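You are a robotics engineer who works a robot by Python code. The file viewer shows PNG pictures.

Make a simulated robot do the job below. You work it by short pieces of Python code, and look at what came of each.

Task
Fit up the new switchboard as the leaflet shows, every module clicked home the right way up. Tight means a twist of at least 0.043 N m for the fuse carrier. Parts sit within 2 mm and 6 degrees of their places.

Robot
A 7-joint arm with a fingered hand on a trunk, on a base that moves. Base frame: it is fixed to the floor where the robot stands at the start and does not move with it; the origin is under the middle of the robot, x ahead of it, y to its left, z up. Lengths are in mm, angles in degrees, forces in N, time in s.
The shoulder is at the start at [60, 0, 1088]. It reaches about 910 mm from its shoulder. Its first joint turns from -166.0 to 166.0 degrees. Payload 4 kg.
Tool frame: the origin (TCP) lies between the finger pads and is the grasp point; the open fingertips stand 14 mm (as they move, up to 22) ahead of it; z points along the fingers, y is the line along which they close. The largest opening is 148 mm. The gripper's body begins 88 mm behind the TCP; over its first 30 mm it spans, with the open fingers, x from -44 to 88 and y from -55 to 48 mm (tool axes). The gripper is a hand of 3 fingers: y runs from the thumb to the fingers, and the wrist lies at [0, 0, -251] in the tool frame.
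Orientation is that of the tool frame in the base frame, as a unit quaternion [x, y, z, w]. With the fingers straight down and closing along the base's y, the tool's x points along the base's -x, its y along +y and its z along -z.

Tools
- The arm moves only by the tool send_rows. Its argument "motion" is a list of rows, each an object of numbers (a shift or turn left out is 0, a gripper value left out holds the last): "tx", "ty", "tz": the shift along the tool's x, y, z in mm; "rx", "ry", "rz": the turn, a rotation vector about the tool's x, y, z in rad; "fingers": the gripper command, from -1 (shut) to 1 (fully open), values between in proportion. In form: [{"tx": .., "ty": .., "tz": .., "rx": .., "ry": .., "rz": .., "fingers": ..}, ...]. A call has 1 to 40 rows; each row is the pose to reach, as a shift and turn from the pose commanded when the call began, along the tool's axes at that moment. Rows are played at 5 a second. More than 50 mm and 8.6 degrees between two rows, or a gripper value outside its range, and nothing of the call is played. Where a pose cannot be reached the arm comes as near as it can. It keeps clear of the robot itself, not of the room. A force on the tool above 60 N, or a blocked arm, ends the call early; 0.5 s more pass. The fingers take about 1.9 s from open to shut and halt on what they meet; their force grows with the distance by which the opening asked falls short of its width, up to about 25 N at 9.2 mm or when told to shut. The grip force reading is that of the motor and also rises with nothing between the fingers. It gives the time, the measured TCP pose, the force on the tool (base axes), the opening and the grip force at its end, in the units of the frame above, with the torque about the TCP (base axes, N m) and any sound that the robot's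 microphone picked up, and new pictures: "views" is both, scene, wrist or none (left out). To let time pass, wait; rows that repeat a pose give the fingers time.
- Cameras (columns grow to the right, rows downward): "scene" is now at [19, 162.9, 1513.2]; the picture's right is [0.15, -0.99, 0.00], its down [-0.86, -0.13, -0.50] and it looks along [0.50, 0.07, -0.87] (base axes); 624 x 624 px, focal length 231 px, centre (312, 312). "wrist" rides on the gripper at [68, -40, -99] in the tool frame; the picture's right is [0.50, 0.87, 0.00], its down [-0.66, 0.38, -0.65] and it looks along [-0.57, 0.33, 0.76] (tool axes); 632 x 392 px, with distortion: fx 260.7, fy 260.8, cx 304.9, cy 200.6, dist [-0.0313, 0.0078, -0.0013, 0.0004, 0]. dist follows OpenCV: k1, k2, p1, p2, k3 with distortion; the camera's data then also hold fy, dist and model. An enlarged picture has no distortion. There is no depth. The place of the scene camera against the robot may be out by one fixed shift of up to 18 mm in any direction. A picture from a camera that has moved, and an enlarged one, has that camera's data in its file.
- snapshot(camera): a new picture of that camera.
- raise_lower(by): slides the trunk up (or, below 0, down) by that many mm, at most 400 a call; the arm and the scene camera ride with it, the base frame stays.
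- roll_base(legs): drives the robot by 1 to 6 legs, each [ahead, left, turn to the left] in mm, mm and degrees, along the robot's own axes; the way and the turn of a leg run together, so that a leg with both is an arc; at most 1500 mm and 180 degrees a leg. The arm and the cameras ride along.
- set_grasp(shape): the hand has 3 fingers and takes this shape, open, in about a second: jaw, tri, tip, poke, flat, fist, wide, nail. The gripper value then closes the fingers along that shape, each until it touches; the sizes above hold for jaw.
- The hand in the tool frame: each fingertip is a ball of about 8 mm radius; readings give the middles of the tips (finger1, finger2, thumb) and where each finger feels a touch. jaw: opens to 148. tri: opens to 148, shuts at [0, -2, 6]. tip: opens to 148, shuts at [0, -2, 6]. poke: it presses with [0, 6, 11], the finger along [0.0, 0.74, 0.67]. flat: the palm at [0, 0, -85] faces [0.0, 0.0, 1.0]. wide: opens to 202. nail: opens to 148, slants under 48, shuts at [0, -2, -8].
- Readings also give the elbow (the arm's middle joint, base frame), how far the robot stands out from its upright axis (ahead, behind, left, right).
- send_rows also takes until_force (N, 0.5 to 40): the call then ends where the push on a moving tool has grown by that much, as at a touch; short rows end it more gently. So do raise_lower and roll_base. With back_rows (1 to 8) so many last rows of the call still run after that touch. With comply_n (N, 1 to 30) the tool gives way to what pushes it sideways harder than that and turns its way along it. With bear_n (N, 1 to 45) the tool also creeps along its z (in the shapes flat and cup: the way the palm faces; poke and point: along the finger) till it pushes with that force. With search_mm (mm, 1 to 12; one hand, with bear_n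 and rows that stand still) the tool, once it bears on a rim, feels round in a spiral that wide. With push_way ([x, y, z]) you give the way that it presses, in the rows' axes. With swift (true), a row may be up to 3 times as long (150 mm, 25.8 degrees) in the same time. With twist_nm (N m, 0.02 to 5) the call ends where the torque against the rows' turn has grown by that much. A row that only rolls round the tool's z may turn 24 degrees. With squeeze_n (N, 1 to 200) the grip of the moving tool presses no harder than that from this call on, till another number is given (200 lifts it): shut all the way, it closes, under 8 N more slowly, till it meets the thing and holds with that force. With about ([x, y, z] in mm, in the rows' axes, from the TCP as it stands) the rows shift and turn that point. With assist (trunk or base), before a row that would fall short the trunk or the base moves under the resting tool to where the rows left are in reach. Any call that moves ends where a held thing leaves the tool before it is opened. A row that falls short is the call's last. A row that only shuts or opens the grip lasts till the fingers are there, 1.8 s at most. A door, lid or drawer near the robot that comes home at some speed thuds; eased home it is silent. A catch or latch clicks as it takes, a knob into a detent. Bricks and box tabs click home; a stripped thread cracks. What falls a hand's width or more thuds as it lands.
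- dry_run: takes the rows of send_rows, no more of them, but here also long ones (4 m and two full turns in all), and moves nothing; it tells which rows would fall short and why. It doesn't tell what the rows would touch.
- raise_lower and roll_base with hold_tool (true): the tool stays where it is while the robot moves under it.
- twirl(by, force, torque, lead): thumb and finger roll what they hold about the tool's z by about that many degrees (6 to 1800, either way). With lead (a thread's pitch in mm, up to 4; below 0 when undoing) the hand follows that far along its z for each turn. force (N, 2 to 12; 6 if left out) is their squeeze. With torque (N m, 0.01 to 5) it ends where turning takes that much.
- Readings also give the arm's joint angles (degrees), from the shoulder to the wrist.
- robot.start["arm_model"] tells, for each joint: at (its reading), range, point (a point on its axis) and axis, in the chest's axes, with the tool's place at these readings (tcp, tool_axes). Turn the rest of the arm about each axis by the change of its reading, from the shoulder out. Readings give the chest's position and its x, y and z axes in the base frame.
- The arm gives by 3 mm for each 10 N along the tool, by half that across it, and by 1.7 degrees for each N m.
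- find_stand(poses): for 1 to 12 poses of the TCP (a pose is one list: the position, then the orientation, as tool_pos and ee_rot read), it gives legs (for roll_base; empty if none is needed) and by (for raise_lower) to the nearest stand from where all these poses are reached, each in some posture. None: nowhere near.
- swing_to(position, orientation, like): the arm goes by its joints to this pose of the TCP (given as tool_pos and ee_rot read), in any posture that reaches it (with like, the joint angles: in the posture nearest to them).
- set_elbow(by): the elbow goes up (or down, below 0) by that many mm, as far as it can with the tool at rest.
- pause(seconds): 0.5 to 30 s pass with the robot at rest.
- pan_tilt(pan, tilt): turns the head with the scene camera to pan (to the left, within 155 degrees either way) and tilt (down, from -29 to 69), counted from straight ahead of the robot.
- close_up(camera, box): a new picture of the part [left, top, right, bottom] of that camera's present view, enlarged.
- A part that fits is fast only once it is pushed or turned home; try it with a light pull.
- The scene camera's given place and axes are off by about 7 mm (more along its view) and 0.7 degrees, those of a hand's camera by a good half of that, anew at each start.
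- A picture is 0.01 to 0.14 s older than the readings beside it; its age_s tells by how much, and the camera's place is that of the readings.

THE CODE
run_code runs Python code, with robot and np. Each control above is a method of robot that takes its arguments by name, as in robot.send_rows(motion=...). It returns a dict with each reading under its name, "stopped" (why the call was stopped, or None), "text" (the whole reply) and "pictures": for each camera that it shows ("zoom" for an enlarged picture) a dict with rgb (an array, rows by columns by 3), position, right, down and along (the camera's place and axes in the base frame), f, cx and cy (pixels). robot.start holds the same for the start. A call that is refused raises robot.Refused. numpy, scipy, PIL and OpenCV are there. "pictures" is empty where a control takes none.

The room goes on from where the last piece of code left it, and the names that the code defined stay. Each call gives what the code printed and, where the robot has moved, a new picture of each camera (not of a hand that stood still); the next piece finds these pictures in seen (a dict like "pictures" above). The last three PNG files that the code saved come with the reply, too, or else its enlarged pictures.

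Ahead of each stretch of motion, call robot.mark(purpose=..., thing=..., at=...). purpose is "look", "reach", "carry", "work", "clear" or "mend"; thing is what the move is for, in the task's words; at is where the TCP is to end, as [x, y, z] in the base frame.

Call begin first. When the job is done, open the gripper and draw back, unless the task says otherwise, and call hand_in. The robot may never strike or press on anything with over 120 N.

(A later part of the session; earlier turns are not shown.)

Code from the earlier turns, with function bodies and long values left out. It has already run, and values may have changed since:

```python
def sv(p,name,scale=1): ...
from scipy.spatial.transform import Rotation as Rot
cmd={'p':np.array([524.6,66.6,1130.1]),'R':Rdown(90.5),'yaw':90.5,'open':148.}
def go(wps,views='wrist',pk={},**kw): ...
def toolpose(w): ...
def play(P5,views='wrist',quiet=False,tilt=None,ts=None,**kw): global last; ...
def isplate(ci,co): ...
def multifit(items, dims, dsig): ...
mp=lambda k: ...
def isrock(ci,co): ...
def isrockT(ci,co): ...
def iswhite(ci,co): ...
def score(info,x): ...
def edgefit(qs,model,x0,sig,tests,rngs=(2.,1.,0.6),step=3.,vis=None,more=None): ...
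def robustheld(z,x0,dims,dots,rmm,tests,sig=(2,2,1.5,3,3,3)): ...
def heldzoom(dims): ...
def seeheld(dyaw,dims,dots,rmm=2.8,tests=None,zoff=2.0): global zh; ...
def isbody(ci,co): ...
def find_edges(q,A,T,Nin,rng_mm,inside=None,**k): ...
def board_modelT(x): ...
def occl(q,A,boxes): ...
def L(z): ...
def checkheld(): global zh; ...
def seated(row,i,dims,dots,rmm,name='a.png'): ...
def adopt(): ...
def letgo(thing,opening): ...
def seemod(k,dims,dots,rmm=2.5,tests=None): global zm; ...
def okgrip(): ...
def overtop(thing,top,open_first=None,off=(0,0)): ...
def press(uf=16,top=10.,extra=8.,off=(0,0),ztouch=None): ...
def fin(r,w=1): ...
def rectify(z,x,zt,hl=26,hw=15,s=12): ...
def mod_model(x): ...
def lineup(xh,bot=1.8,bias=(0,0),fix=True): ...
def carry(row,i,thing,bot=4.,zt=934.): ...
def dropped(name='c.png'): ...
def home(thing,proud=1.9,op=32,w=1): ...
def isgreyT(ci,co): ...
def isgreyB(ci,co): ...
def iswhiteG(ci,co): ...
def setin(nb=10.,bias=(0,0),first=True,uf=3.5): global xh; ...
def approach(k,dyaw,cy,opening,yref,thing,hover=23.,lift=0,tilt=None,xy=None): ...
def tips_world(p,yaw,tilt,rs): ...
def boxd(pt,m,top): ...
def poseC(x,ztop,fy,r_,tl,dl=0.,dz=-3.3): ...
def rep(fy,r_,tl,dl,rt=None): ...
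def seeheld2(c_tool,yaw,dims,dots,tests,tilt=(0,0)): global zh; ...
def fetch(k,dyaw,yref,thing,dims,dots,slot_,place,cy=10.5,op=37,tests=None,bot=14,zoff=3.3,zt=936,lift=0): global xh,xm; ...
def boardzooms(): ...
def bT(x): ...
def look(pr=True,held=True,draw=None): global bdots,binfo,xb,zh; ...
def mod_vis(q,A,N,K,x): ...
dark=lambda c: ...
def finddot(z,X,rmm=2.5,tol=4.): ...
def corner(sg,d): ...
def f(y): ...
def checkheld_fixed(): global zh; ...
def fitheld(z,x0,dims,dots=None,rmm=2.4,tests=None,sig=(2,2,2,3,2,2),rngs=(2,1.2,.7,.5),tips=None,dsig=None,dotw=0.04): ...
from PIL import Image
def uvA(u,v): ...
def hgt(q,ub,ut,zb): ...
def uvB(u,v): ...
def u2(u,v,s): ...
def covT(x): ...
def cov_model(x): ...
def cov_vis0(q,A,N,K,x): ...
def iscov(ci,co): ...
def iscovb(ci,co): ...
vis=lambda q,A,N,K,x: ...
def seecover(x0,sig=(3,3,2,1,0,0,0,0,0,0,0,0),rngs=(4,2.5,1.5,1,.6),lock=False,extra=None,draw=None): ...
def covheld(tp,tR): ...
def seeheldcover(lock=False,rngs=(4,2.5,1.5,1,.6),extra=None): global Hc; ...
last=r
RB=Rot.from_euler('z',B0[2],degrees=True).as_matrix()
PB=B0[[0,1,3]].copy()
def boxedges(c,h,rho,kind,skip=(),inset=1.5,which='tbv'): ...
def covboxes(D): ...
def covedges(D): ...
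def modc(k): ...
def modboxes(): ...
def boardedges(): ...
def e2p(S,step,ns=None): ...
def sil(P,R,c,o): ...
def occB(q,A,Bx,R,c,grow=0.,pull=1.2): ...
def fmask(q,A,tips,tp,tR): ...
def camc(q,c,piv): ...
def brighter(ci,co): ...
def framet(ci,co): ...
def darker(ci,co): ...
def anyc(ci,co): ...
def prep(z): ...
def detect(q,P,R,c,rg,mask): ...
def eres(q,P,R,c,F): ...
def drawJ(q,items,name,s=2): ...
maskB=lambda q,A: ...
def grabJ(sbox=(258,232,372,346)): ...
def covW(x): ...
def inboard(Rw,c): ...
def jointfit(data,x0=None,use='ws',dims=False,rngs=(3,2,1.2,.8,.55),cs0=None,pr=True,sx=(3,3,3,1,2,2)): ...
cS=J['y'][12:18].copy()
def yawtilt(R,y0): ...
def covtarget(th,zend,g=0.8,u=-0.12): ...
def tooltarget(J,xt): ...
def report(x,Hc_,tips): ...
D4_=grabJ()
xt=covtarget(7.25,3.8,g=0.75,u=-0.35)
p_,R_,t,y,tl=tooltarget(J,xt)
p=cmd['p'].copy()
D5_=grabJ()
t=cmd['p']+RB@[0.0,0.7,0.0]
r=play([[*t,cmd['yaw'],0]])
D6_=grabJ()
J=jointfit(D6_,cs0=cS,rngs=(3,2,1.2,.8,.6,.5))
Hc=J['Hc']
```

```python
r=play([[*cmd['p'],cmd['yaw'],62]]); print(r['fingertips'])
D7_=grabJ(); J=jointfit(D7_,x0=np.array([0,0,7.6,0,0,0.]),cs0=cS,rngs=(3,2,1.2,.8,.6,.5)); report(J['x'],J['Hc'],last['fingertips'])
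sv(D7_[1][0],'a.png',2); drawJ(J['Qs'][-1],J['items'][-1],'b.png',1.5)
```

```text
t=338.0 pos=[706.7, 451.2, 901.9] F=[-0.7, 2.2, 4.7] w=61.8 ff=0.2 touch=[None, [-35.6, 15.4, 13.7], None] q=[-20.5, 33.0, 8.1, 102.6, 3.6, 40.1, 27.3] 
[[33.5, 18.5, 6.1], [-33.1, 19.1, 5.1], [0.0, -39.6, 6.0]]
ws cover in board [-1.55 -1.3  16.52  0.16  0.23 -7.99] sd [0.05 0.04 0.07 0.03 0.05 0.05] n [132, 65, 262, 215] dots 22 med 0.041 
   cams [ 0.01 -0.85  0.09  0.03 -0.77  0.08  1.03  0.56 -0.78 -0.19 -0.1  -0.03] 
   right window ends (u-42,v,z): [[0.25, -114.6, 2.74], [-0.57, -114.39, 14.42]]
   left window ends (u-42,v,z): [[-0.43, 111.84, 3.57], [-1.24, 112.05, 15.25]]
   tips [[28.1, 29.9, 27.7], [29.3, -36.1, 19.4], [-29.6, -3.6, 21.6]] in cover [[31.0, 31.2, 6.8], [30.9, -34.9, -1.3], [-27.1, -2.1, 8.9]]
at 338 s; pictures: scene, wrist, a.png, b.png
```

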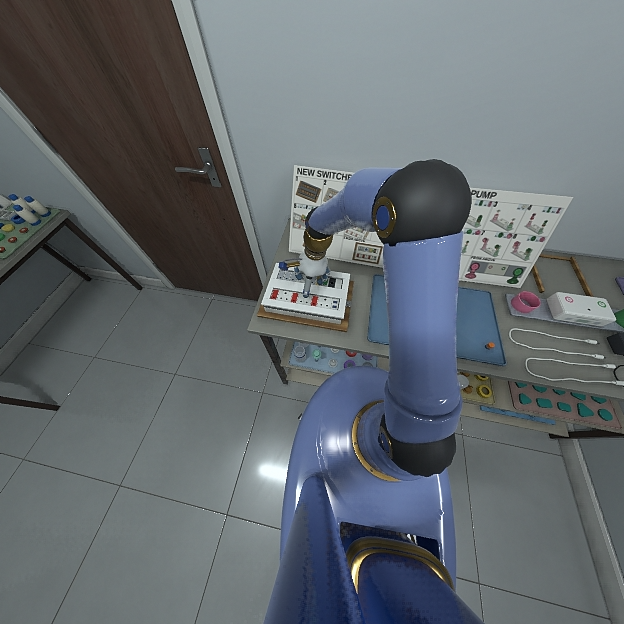

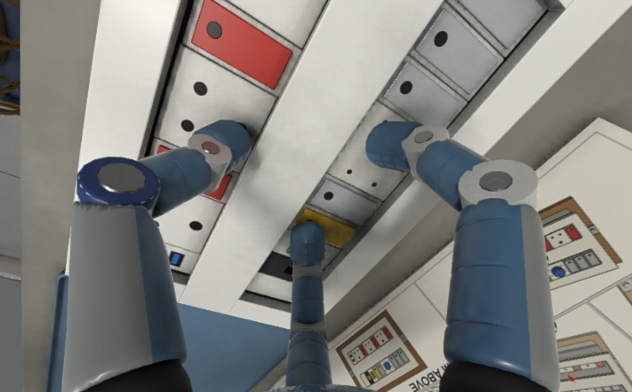

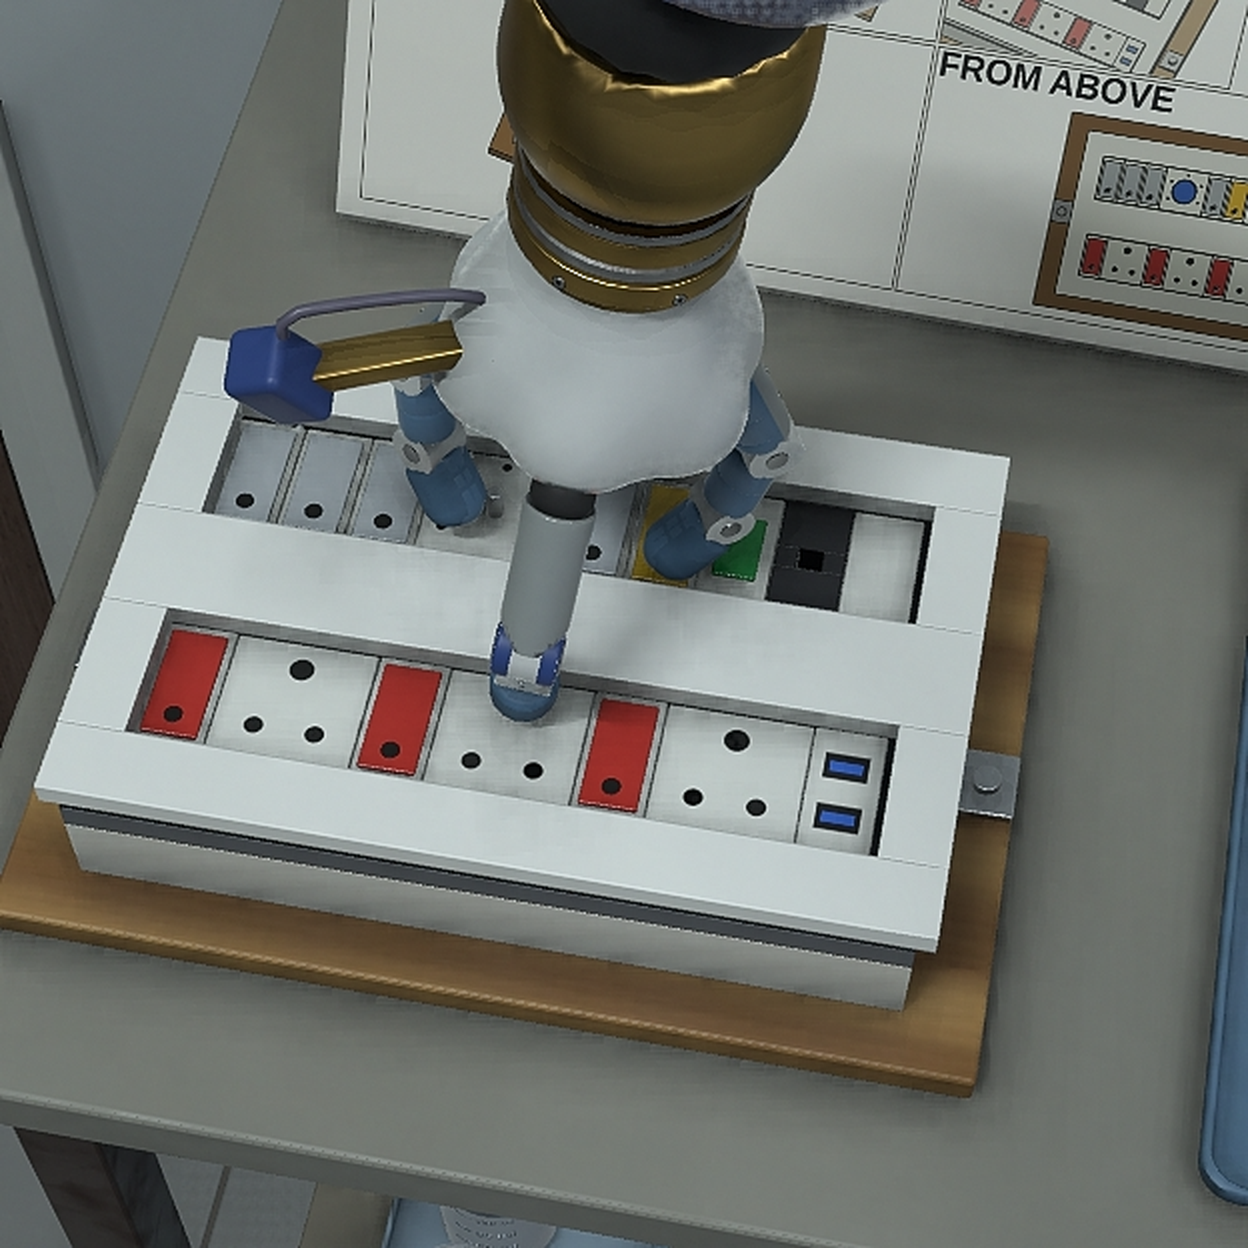

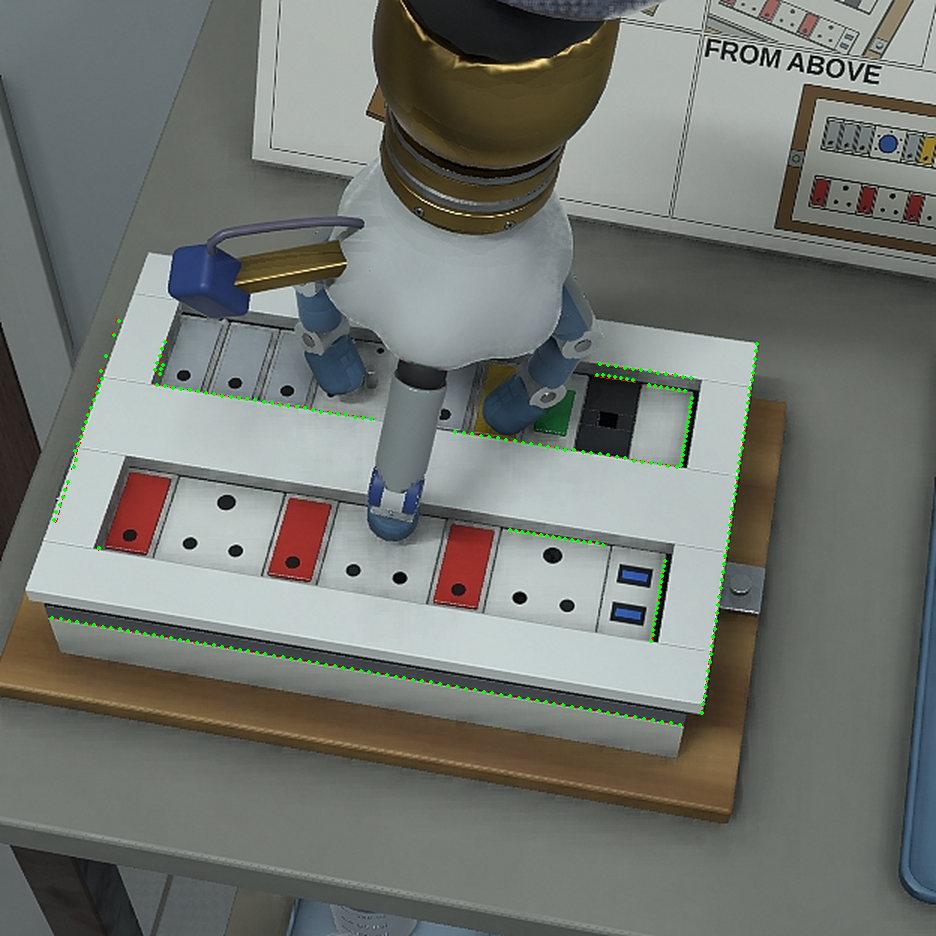

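```python
J=jointfit(D7_,x0=np.array([0,-1.3,17.6,0,0,0.]),cs0=cS,rngs=(4,3,2,1.2,.8,.6,.5)); report(J['x'],J['Hc'],last['fingertips'])
drawJ(J['Qs'][-1],J['items'][-1],'a.png',2)
im=Image.new('RGB',(1264,2*392))
for i,j in enumerate((0,2,8,4)): im.paste(Image.fromarray(D7_[0][j]['rgb']),((i%2)*632,(i//2)*392))
im.save('b.png')
z1=robot.close_up(camera='scene',box=[258,255,308,320])['pictures']['zoom']; z2=robot.close_up(camera='scene',box=[310,265,360,330])['pictures']['zoom']
im=Image.new('RGB',(1248*5//4,624*5//4)); im.paste(Image.fromarray(z1['rgb']).resize((780,780),Image.LANCZOS),(0,0)); im.paste(Image.fromarray(z2['rgb']).resize((780,780),Image.LANCZOS),(780,0)); im.save('c.png')
```

```text
ws cover in board [-0.63 -1.35 17.64 -0.08 -0.15 -0.11] sd [0.03 0.03 0.04 0.02 0.02 0.03] n [154, 82, 390, 383] dots 22 med 0.042 
   cams [ 0.5  -0.44  0.39 -0.1  -0.07 -0.08  0.76  0.52 -0.3  -0.13 -0.08 -0.01] 
   right window ends (u-42,v,z): [[-0.77, -114.53, 10.26], [-0.77, -114.64, 10.42]]
   left window ends (u-42,v,z): [[-0.45, 111.91, 9.67], [-0.45, 111.79, 9.83]]
   tips [[28.7, 30.3, 27.7], [29.6, -35.8, 19.5], [-29.3, -3.0, 22.3]] in cover [[29.3, 31.7, 10.1], [30.3, -34.4, 1.7], [-28.6, -1.7, 4.7]]
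at 338 s; pictures: a.png, b.png, c.png
```

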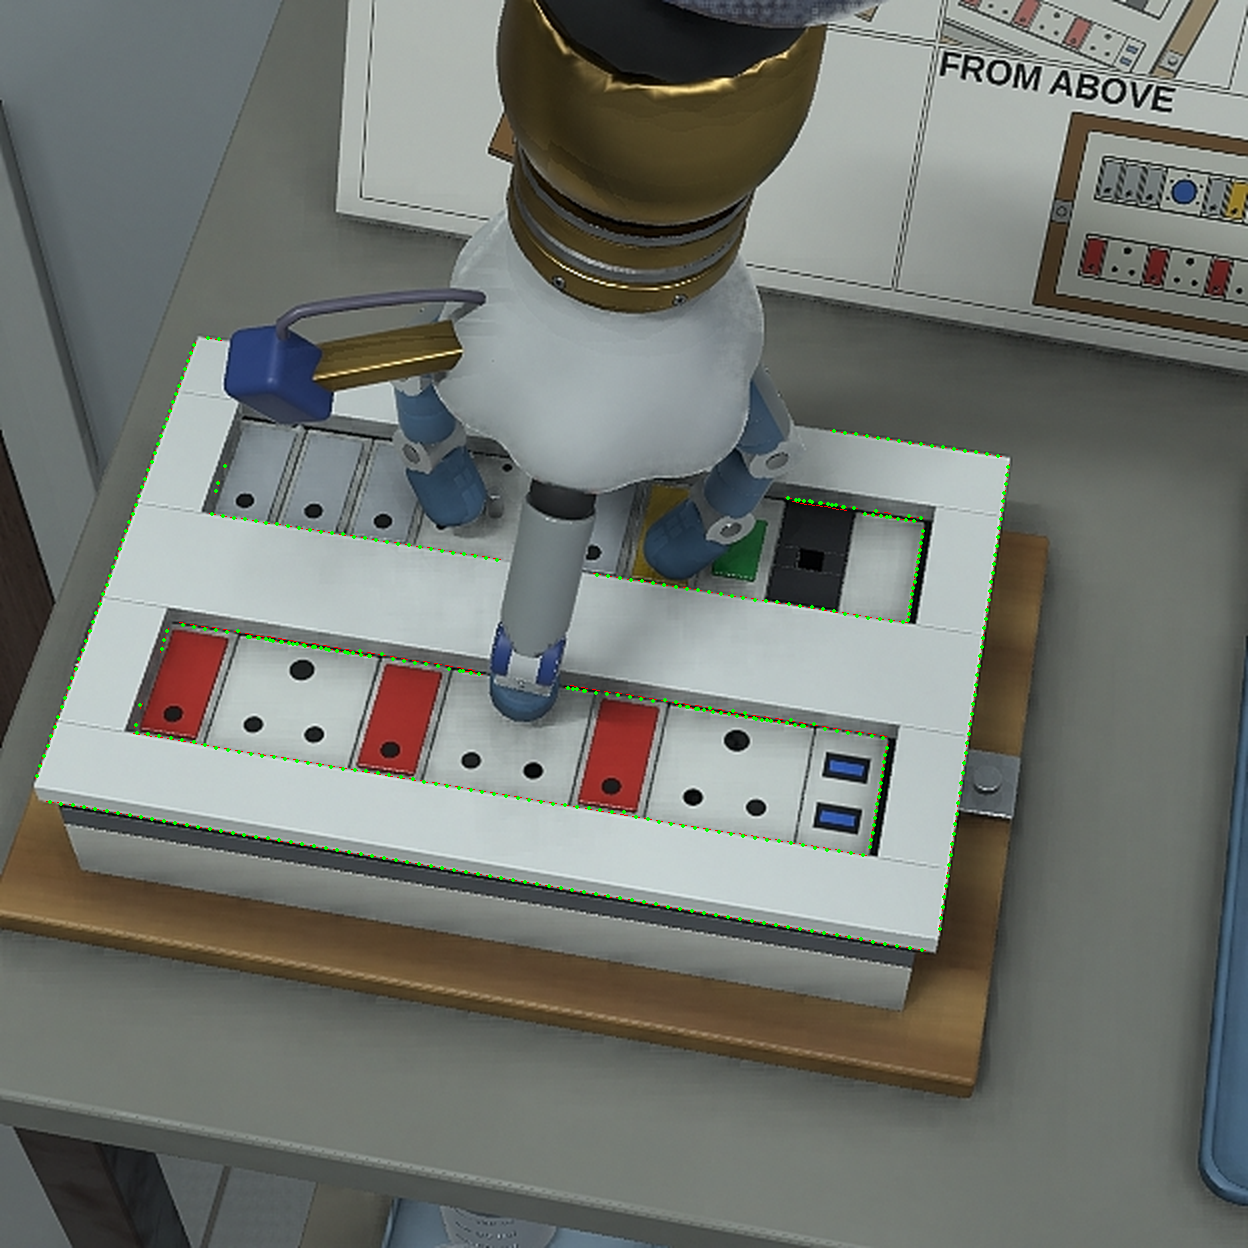

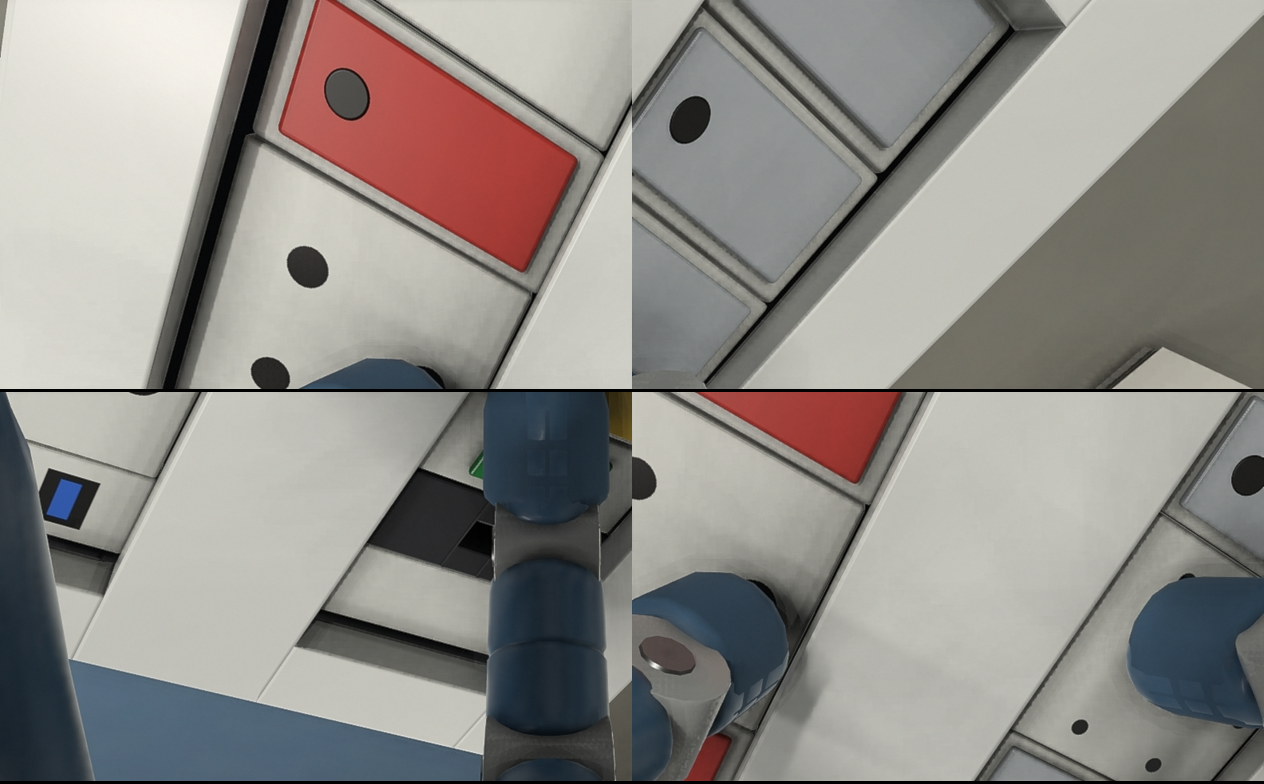

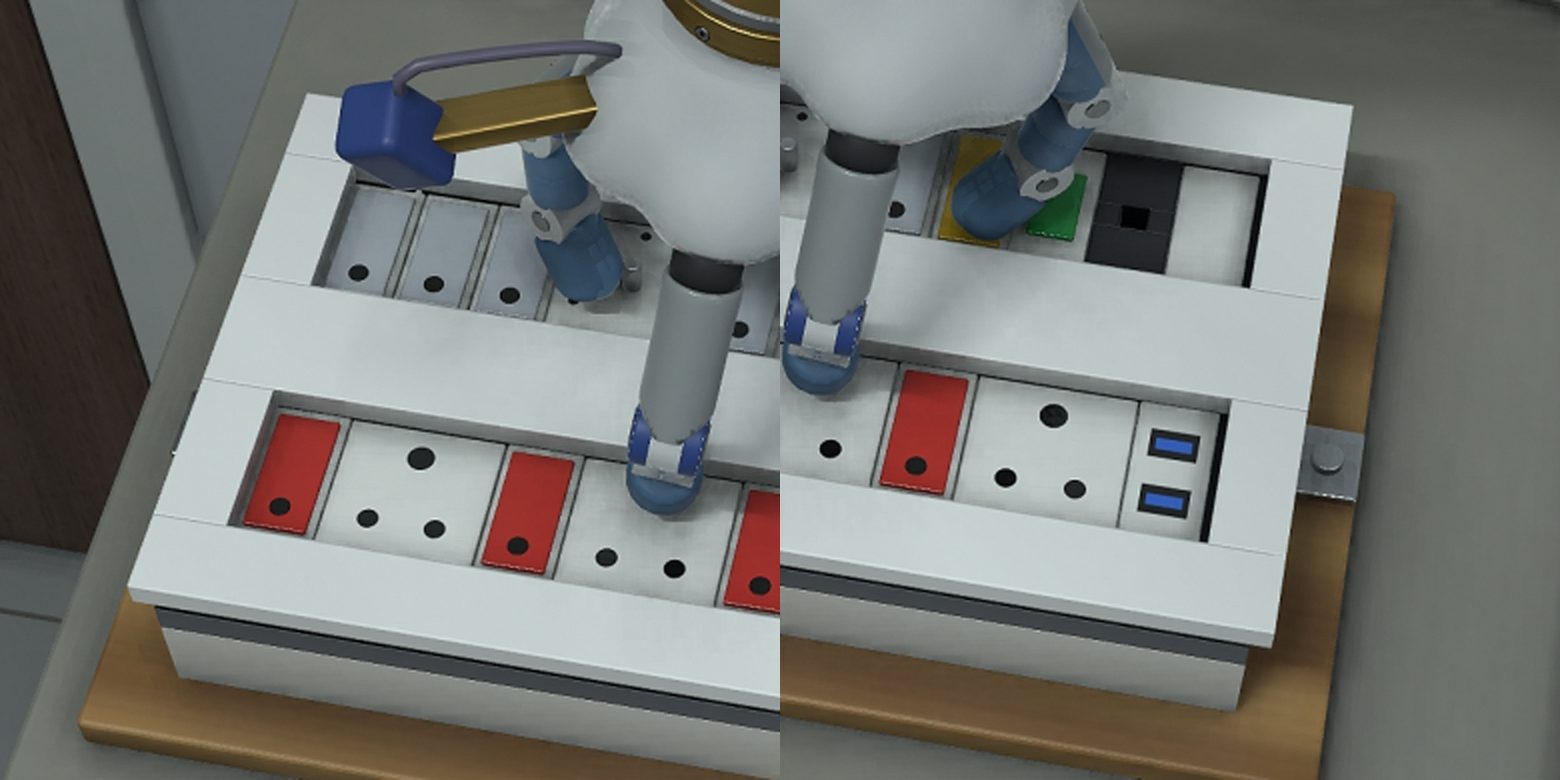

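```python
xcv=J['x'].copy(); cmd['p']=J['tp'].copy()
Rm=J['tR']; y_,tl_=yawtilt(Rm,cmd['yaw']); print(y_,tl_,cmd['yaw'],cmd['tilt'])
p=cmd['p'].copy(); y=cmd['yaw']; t=PB+RB@[-1.2,-2.2,18+14+5]
robot.mark(purpose='mend',thing='cover plate',at=(PB+RB@[0,0,22]).tolist())
P5=[[*p[:2],p[2]+3,y,62],[*p[:2],p[2]+7,y,62],[*(p[:2]*.7+t[:2]*.3),t[2]+1,y,56],[*(p[:2]*.2+t[:2]*.8),t[2]+1,y,40],[*t[:2],t[2],y,20],[*t[:2],t[2]-2.5,y,0],[*t[:2],t[2]-2.5,y,0]]
r=play(P5,tilt=cmd['tilt']-tl_,ts=[.1,.4,.8,1,1,1,1],squeeze_n=12); print(r['fingertips'])
D8_=grabJ(); J=jointfit(D8_,x0=xcv,cs0=cS,rngs=(3,2,1.2,.8,.6,.5)); report(J['x'],J['Hc'],last['fingertips']); print(RB.T@(J['tp']-PB),yawtilt(J['tR'],y))
```

```text
-2.6578588784506403 [-0.85  7.92] -2.5053157367846106 [-0.43  7.89]
t=339.9 pos=[696.2, 452.5, 904.6] F=[0.2, -0.7, -0.2] w=17.4 ff=0.1 touch=None q=[-28.2, 33.8, 3.6, 99.2, -2.6, 47.3, 35.9] 
[[14.6, 9.6, 6.4], [-17.0, 10.4, 6.3], [-0.5, -14.7, 6.2]]
ws cover in board [-0.61 -1.35 17.63 -0.06 -0.11 -0.14] sd [0.03 0.03 0.04 0.02 0.03 0.04] n [127, 85, 336, 345] dots 21 med 0.047 
   cams [ 0.12  0.48  0.2  -0.08 -0.09 -0.01  0.7   0.49 -0.31 -0.1  -0.1  -0.01] 
   right window ends (u-42,v,z): [[-0.7, -114.54, 10.14], [-0.7, -114.63, 10.35]]
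   left window ends (u-42,v,z): [[-0.47, 111.9, 9.72], [-0.47, 111.81, 9.92]]
   tips [[8.5, 11.4, 26.4], [9.4, -20.1, 26.6], [-15.7, -3.7, 26.7]] in cover [[9.1, 12.8, 8.8], [10.1, -18.8, 8.9], [-15.1, -2.4, 9.1]]
[-1.01 -3.16 32.88] (np.float64(-2.6783553884528484), array([ 0.07, -0.17]))
at 340 s; pictures: scene, wrist, 1327_zoom.png, 1328_zoom.png, 1329_zoom.png
```

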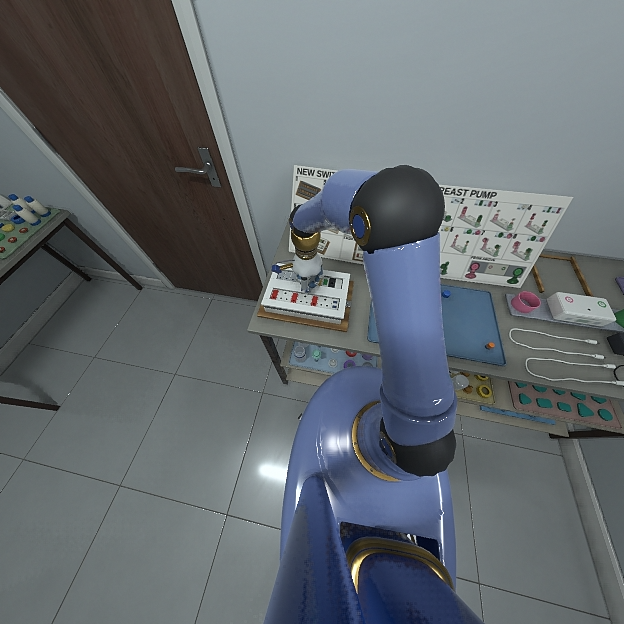

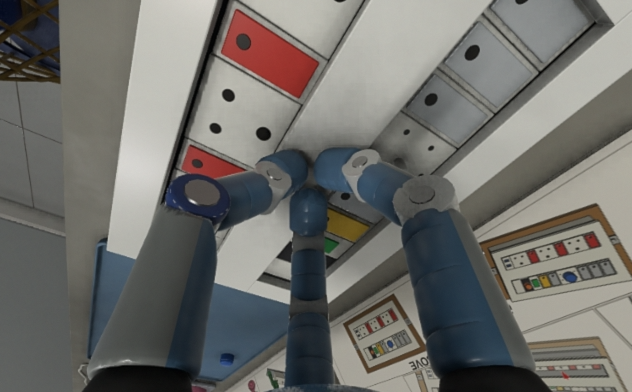

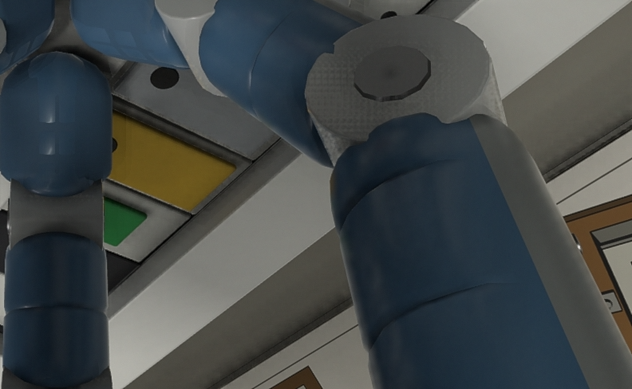

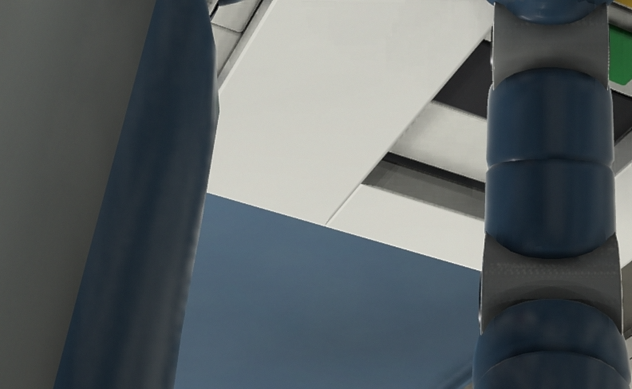

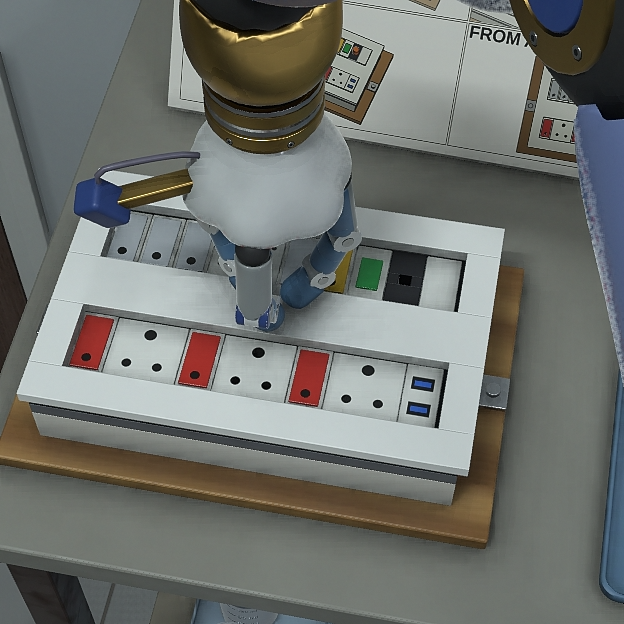

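```python
cmd['p']=J['tp'].copy(); p=cmd['p'].copy(); y=cmd['yaw']; d=RB@[0.45,0.89,0]
P5=[[*p,y,0]]*3+[[*(p+d*0.45*k),y,0] for k in range(1,8)]
r=play(P5,bear_n=4); print(r['text'])
D9_=grabJ(); sv(D9_[1][0],'a.png',2)
tpn=toolpose(D9_[0][0])[0]; print(RB.T@(tpn-PB))
```

```text
t=342.7 pos=[696.5, 454.2, 904.7] F=[-0.6, -1.7, 4.6] w=0.1 ff=12.5 touch=None q=[-28.4, 34.3, 3.6, 98.6, -2.6, 47.5, 36.0] 
t: 342.7
tool_pos: [696.5, 454.2, 904.7]
ee_rot: [0.724, 0.69, -0.002, -0.002]
contact_force: [-0.6, -1.7, 4.6]
moment: [-0.02, 0.04, -0.02]
grip_width: 0.1
finger_force: 12.5
shape: jaw
fingertips: [[5.1, 4.2, 6.2], [-6.3, 3.5, 6.0], [0.3, -5.0, 5.8]]
joint angles: [-28.4, 34.3, 3.6, 98.6, -2.6, 47.5, 36.0]
elbow: [483.2, 312.3, 1346.5]
joints allow a turn about the tool's z of: [180.0, -250.0]
trunk travel left (down, up): [-525.0, 65.0]
robot x, y, heading: [225.5, 210.8, 0.1]
stands out: [529.0, 293.0, 345.0, 273.0]
chest position: [226.3, 205.5, 1089.5]
chest axes: [[1.0, 0.0015, 0.0002], [-0.0015, 1.0, 0.0001], [-0.0002, -0.0001, 1.0]]
head pan, tilt: [8.6, 59.9]
[ 0.01 -1.57 32.71]
at 343 s; pictures: scene, wrist, a.png
```

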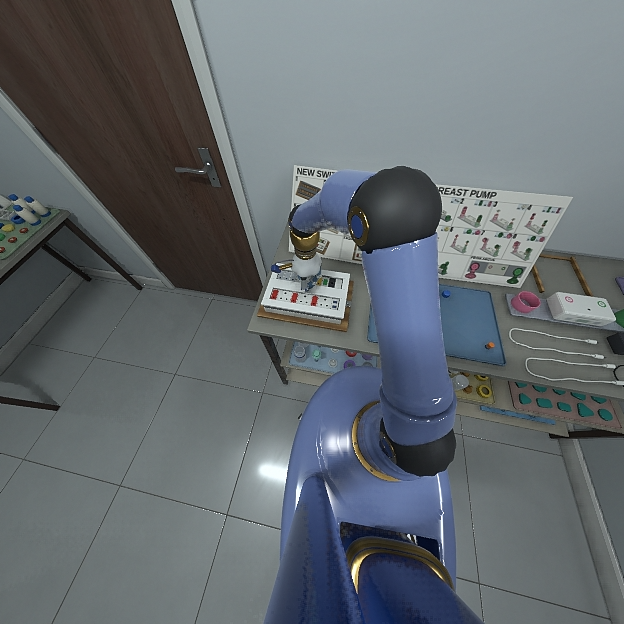

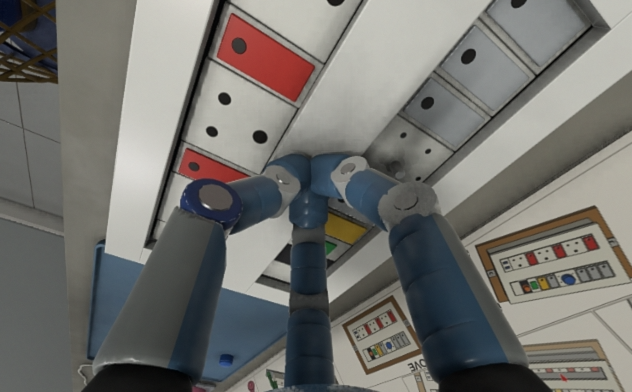

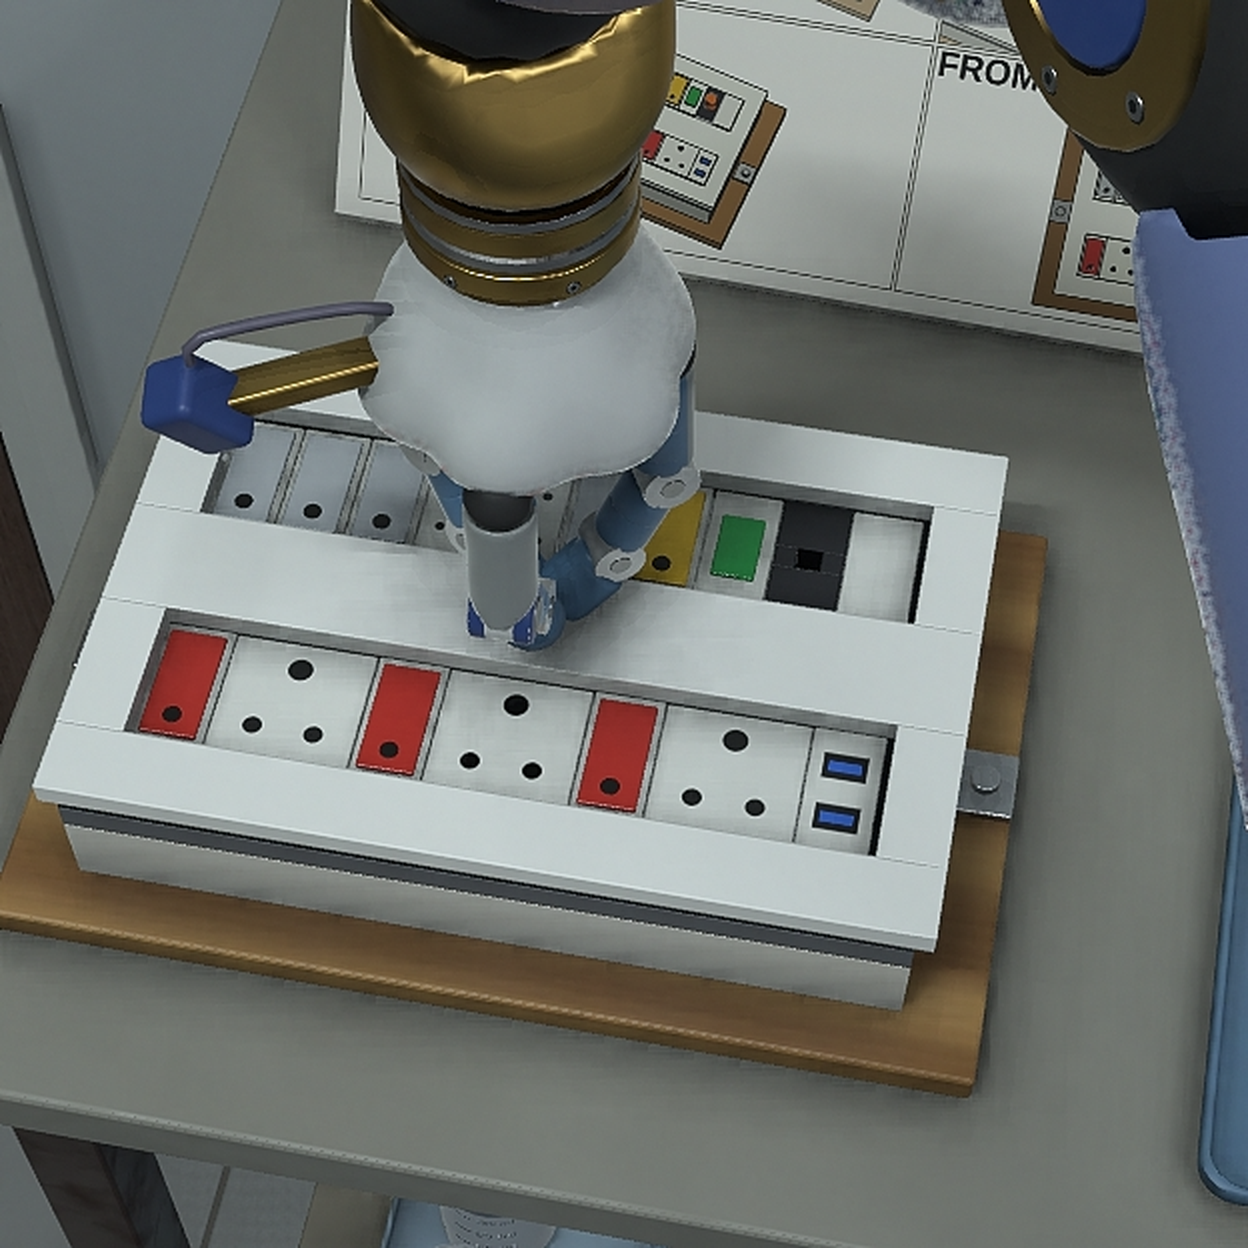

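```python
J=jointfit(D9_,x0=xcv,cs0=cS,rngs=(3,2,1.2,.8,.6,.5)); report(J['x'],J['Hc'],last['fingertips']); print(RB.T@(J['tp']-PB),yawtilt(J['tR'],y)); drawJ(J['Qs'][8],J['items'][8],'b.png',1.6)
```

```text
ws cover in board [-0.56 -1.27 17.6  -0.06 -0.11 -0.17] sd [0.03 0.03 0.04 0.02 0.03 0.04] n [127, 89, 311, 351] dots 23 med 0.046 
   cams [-0.11  0.32 -1.   -0.11 -0.19  0.08  0.7   0.52 -0.38 -0.13 -0.1  -0.01] 
   right window ends (u-42,v,z): [[-0.65, -114.46, 10.1], [-0.65, -114.54, 10.35]]
   left window ends (u-42,v,z): [[-0.42, 111.98, 9.66], [-0.42, 111.9, 9.91]]
   tips [[4.1, 3.8, 25.5], [3.4, -7.6, 25.7], [-5.1, -1.0, 25.9]] in cover [[4.6, 5.1, 7.9], [4.0, -6.3, 8.1], [-4.5, 0.3, 8.3]]
[-0.12 -1.26 31.71] (np.float64(-2.692154001986904), array([ 0.11, -0.21]))
at 343 s; pictures: b.png
```

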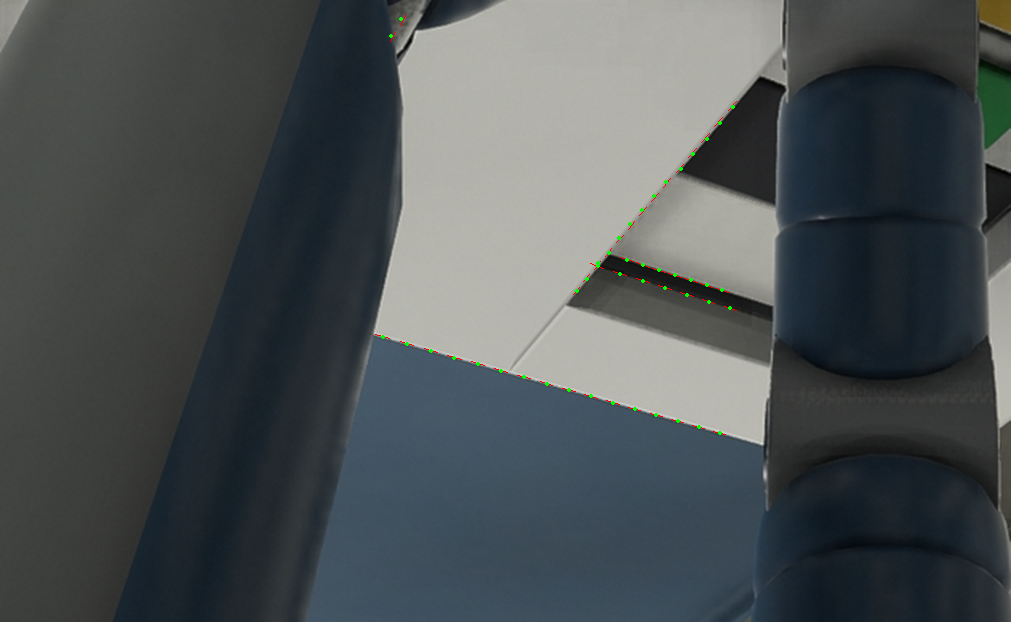

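```python
cmd['p']=J['tp'].copy(); p=cmd['p'].copy(); y=cmd['yaw']; d=RB@[0.5,0.87,0]
P5=[[*(p+d*0.5*k),y,0] for k in range(1,8)]
r=play(P5,bear_n=4); print(r['fingertips'],r['moment'])
D10_=grabJ(); sv(D10_[1][0],'a.png',2)
tpn=toolpose(D10_[0][0])[0]; zz=(tpn-PB)[2]; print(RB.T@(tpn-PB))
J=jointfit(D10_,x0=np.r_[-.4,-.9,zz-14.6,0,0,0],cs0=cS,rngs=(4,3,2,1.2,.8,.6,.5)); report(J['x'],J['Hc'],last['fingertips']); print(RB.T@(J['tp']-PB))
```

```text
t=344.3 pos=[699.5, 457.4, 904.8] F=[-0.7, -1.7, 2.9] w=0.1 ff=12.3 touch=None q=[-28.5, 34.7, 3.6, 97.9, -2.6, 47.8, 36.2] 
[[5.1, 4.2, 6.2], [-6.3, 3.5, 6.0], [0.3, -5.0, 5.8]] [0.0, 0.01, -0.04]
[-0.07  1.22 31.2 ]
ws cover in board [-2.09 -1.47 19.56  0.16  0.64  0.41] sd [0.03 0.06 0.05 0.04 0.03 0.05] n [95, 16, 310, 351] dots 22 med 0.045 
   cams [ 0.56  0.25  2.47  0.66  0.41  0.16 -1.14  0.59  1.82  0.56  0.48  0.18] 
   right window ends (u-42,v,z): [[-1.83, -114.72, 11.0], [-1.83, -114.48, 10.4]]
   left window ends (u-42,v,z): [[-2.45, 111.71, 13.52], [-2.45, 111.94, 12.92]]
   tips [[4.6, 6.7, 27.5], [3.9, -4.7, 27.6], [-4.6, 1.8, 27.9]] in cover [[6.6, 8.2, 7.9], [6.0, -3.2, 8.1], [-2.6, 3.4, 8.3]]
[ 0.47  1.5  33.67]
at 344 s; pictures: scene, wrist, a.png
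```

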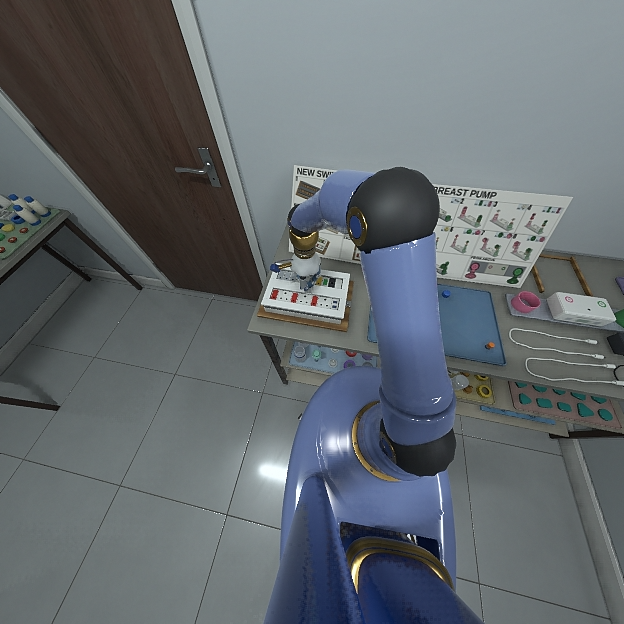

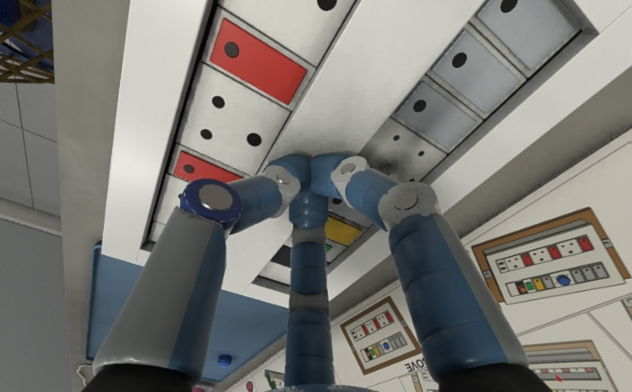

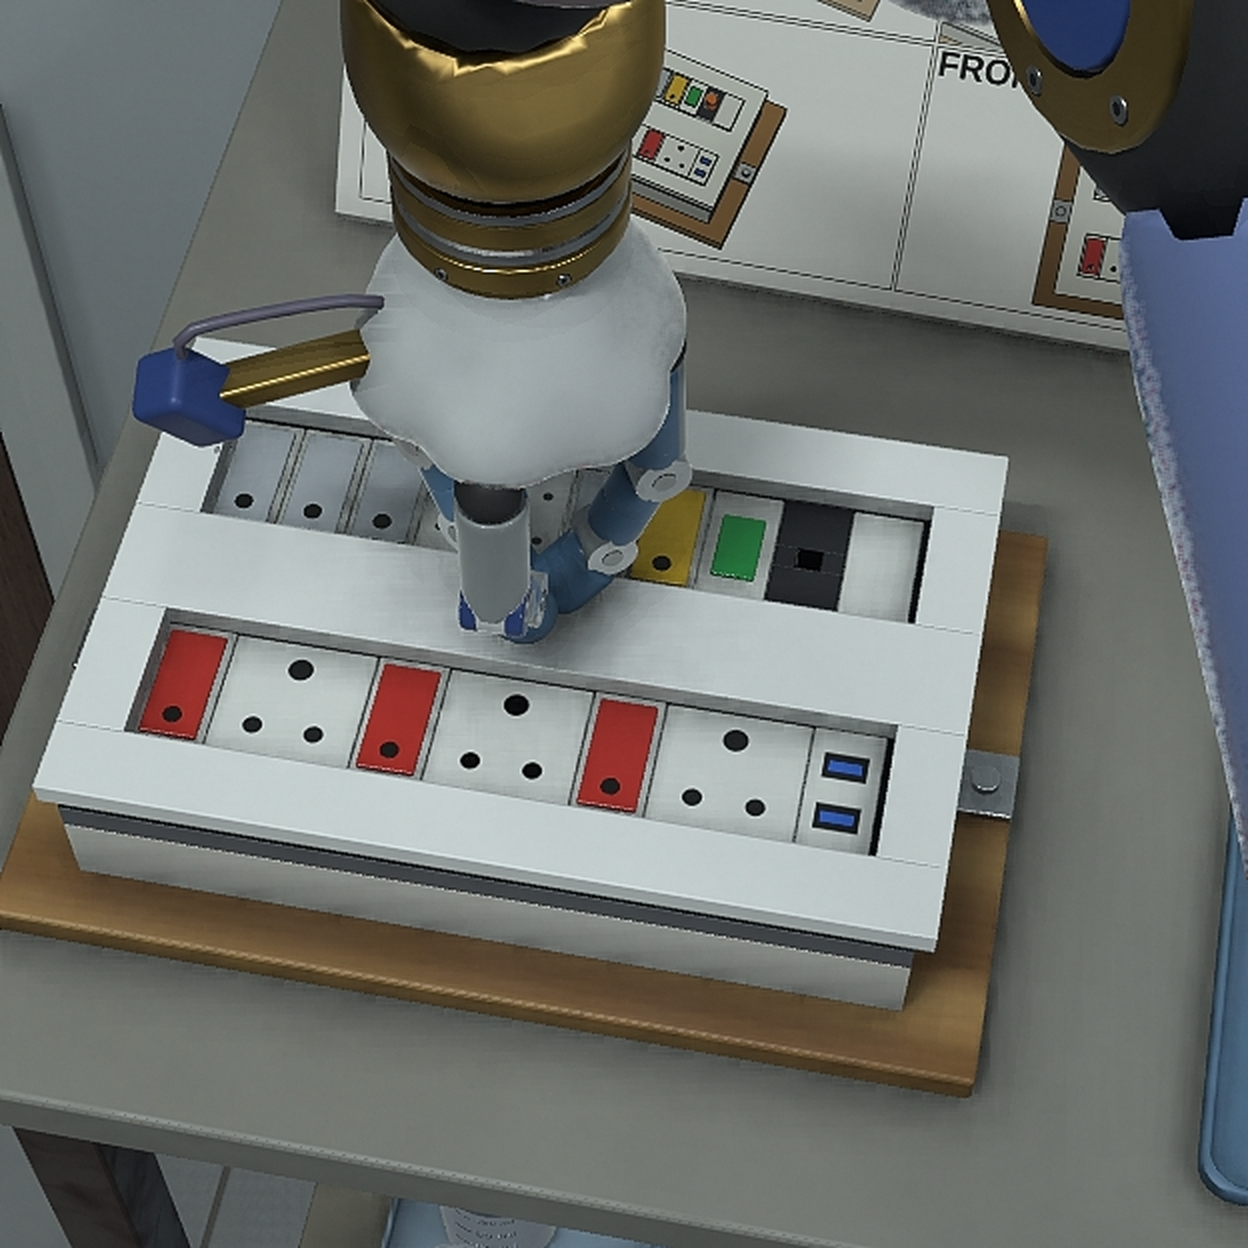

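```python
J=jointfit(D10_,x0=xcv,cs0=cS,rngs=(1.5,1.2,.8,.6,.5)); report(J['x'],J['Hc'],last['fingertips']); print(RB.T@(J['tp']-PB)); xcv=J['x'].copy()
cmd['p']=J['tp'].copy(); p=cmd['p'].copy(); y=cmd['yaw']
bw=lambda u,v,z: PB+RB@np.array([u,v,z],float)
robot.mark(purpose='mend',thing='cover plate',at=bw(39.5,99,27).tolist())
r=go([[*bw(3,8,42),y,0],[*bw(36,92,42),y,0],[*bw(37.5,94,28.2),y,0]],pk=dict(vmax=30,acc=9,vend=3,blend=12))
WB=[[100,0,310,130],[300,0,510,130],[422,0,632,130],[40,60,250,190],[200,60,410,190],[360,70,570,200],[130,170,340,300],[290,170,500,300],[160,230,330,335]]
D11_=grabJ(); J=jointfit(D11_,x0=xcv,cs0=cS,rngs=(2.5,1.5,1.2,.8,.6,.5)); report(J['x'],J['Hc'],last['fingertips']); print(RB.T@(J['tp']-PB))
drawJ(J['Qs'][4],J['items'][4],'b.png',1.8); sv(D11_[1][0],'a.png',1.6)
```

```text
ws cover in board [-1.04 -1.47 18.43  0.13  0.37 -0.25] sd [0.04 0.06 0.06 0.04 0.05 0.05] n [74, 44, 224, 340] dots 22 med 0.083 
   cams [-0.8  -0.29  0.75  0.49 -1.23 -0.21  0.05  0.45  0.71  0.22 -0.14  0.14] 
   right window ends (u-42,v,z): [[-0.75, -114.73, 9.91], [-0.75, -114.54, 10.28]]
   left window ends (u-42,v,z): [[-1.27, 111.7, 11.37], [-1.27, 111.89, 11.74]]
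   tips [[3.5, 6.0, 25.9], [2.7, -5.4, 26.0], [-5.8, 1.2, 26.1]] in cover [[4.5, 7.5, 7.4], [3.8, -3.9, 7.5], [-4.7, 2.8, 7.6]]
[-0.85  0.9  31.95]
t=346.2 pos=[742.0, 550.2, 899.7] F=[0.3, 0.3, -0.8] w=0.1 ff=12.2 touch=None q=[-34.7, 48.3, 3.7, 72.9, -3.0, 59.1, 41.6] 
ws cover in board [-0.43 -1.29 17.47 -0.03  0.04 -0.06] sd [0.04 0.04 0.05 0.02 0.04 0.04] n [60, 94, 221, 358] dots 30 med 0.053 
   cams [-0.37  0.41 -0.02 -0.12  0.19 -0.05  0.74  0.57 -0.44 -0.05 -0.01  0.01] 
   right window ends (u-42,v,z): [[-0.48, -114.48, 9.75], [-0.48, -114.52, 9.84]]
   left window ends (u-42,v,z): [[-0.38, 111.96, 9.89], [-0.38, 111.92, 9.98]]
   tips [[44.2, 99.6, 20.6], [43.9, 89.0, 21.6], [35.4, 95.6, 21.8]] in cover [[44.6, 100.9, 3.0], [44.3, 90.3, 4.1], [35.8, 96.9, 4.3]]
[40.44 95.3  27.61]
at 346 s; pictures: scene, wrist, b.png, a.png
```

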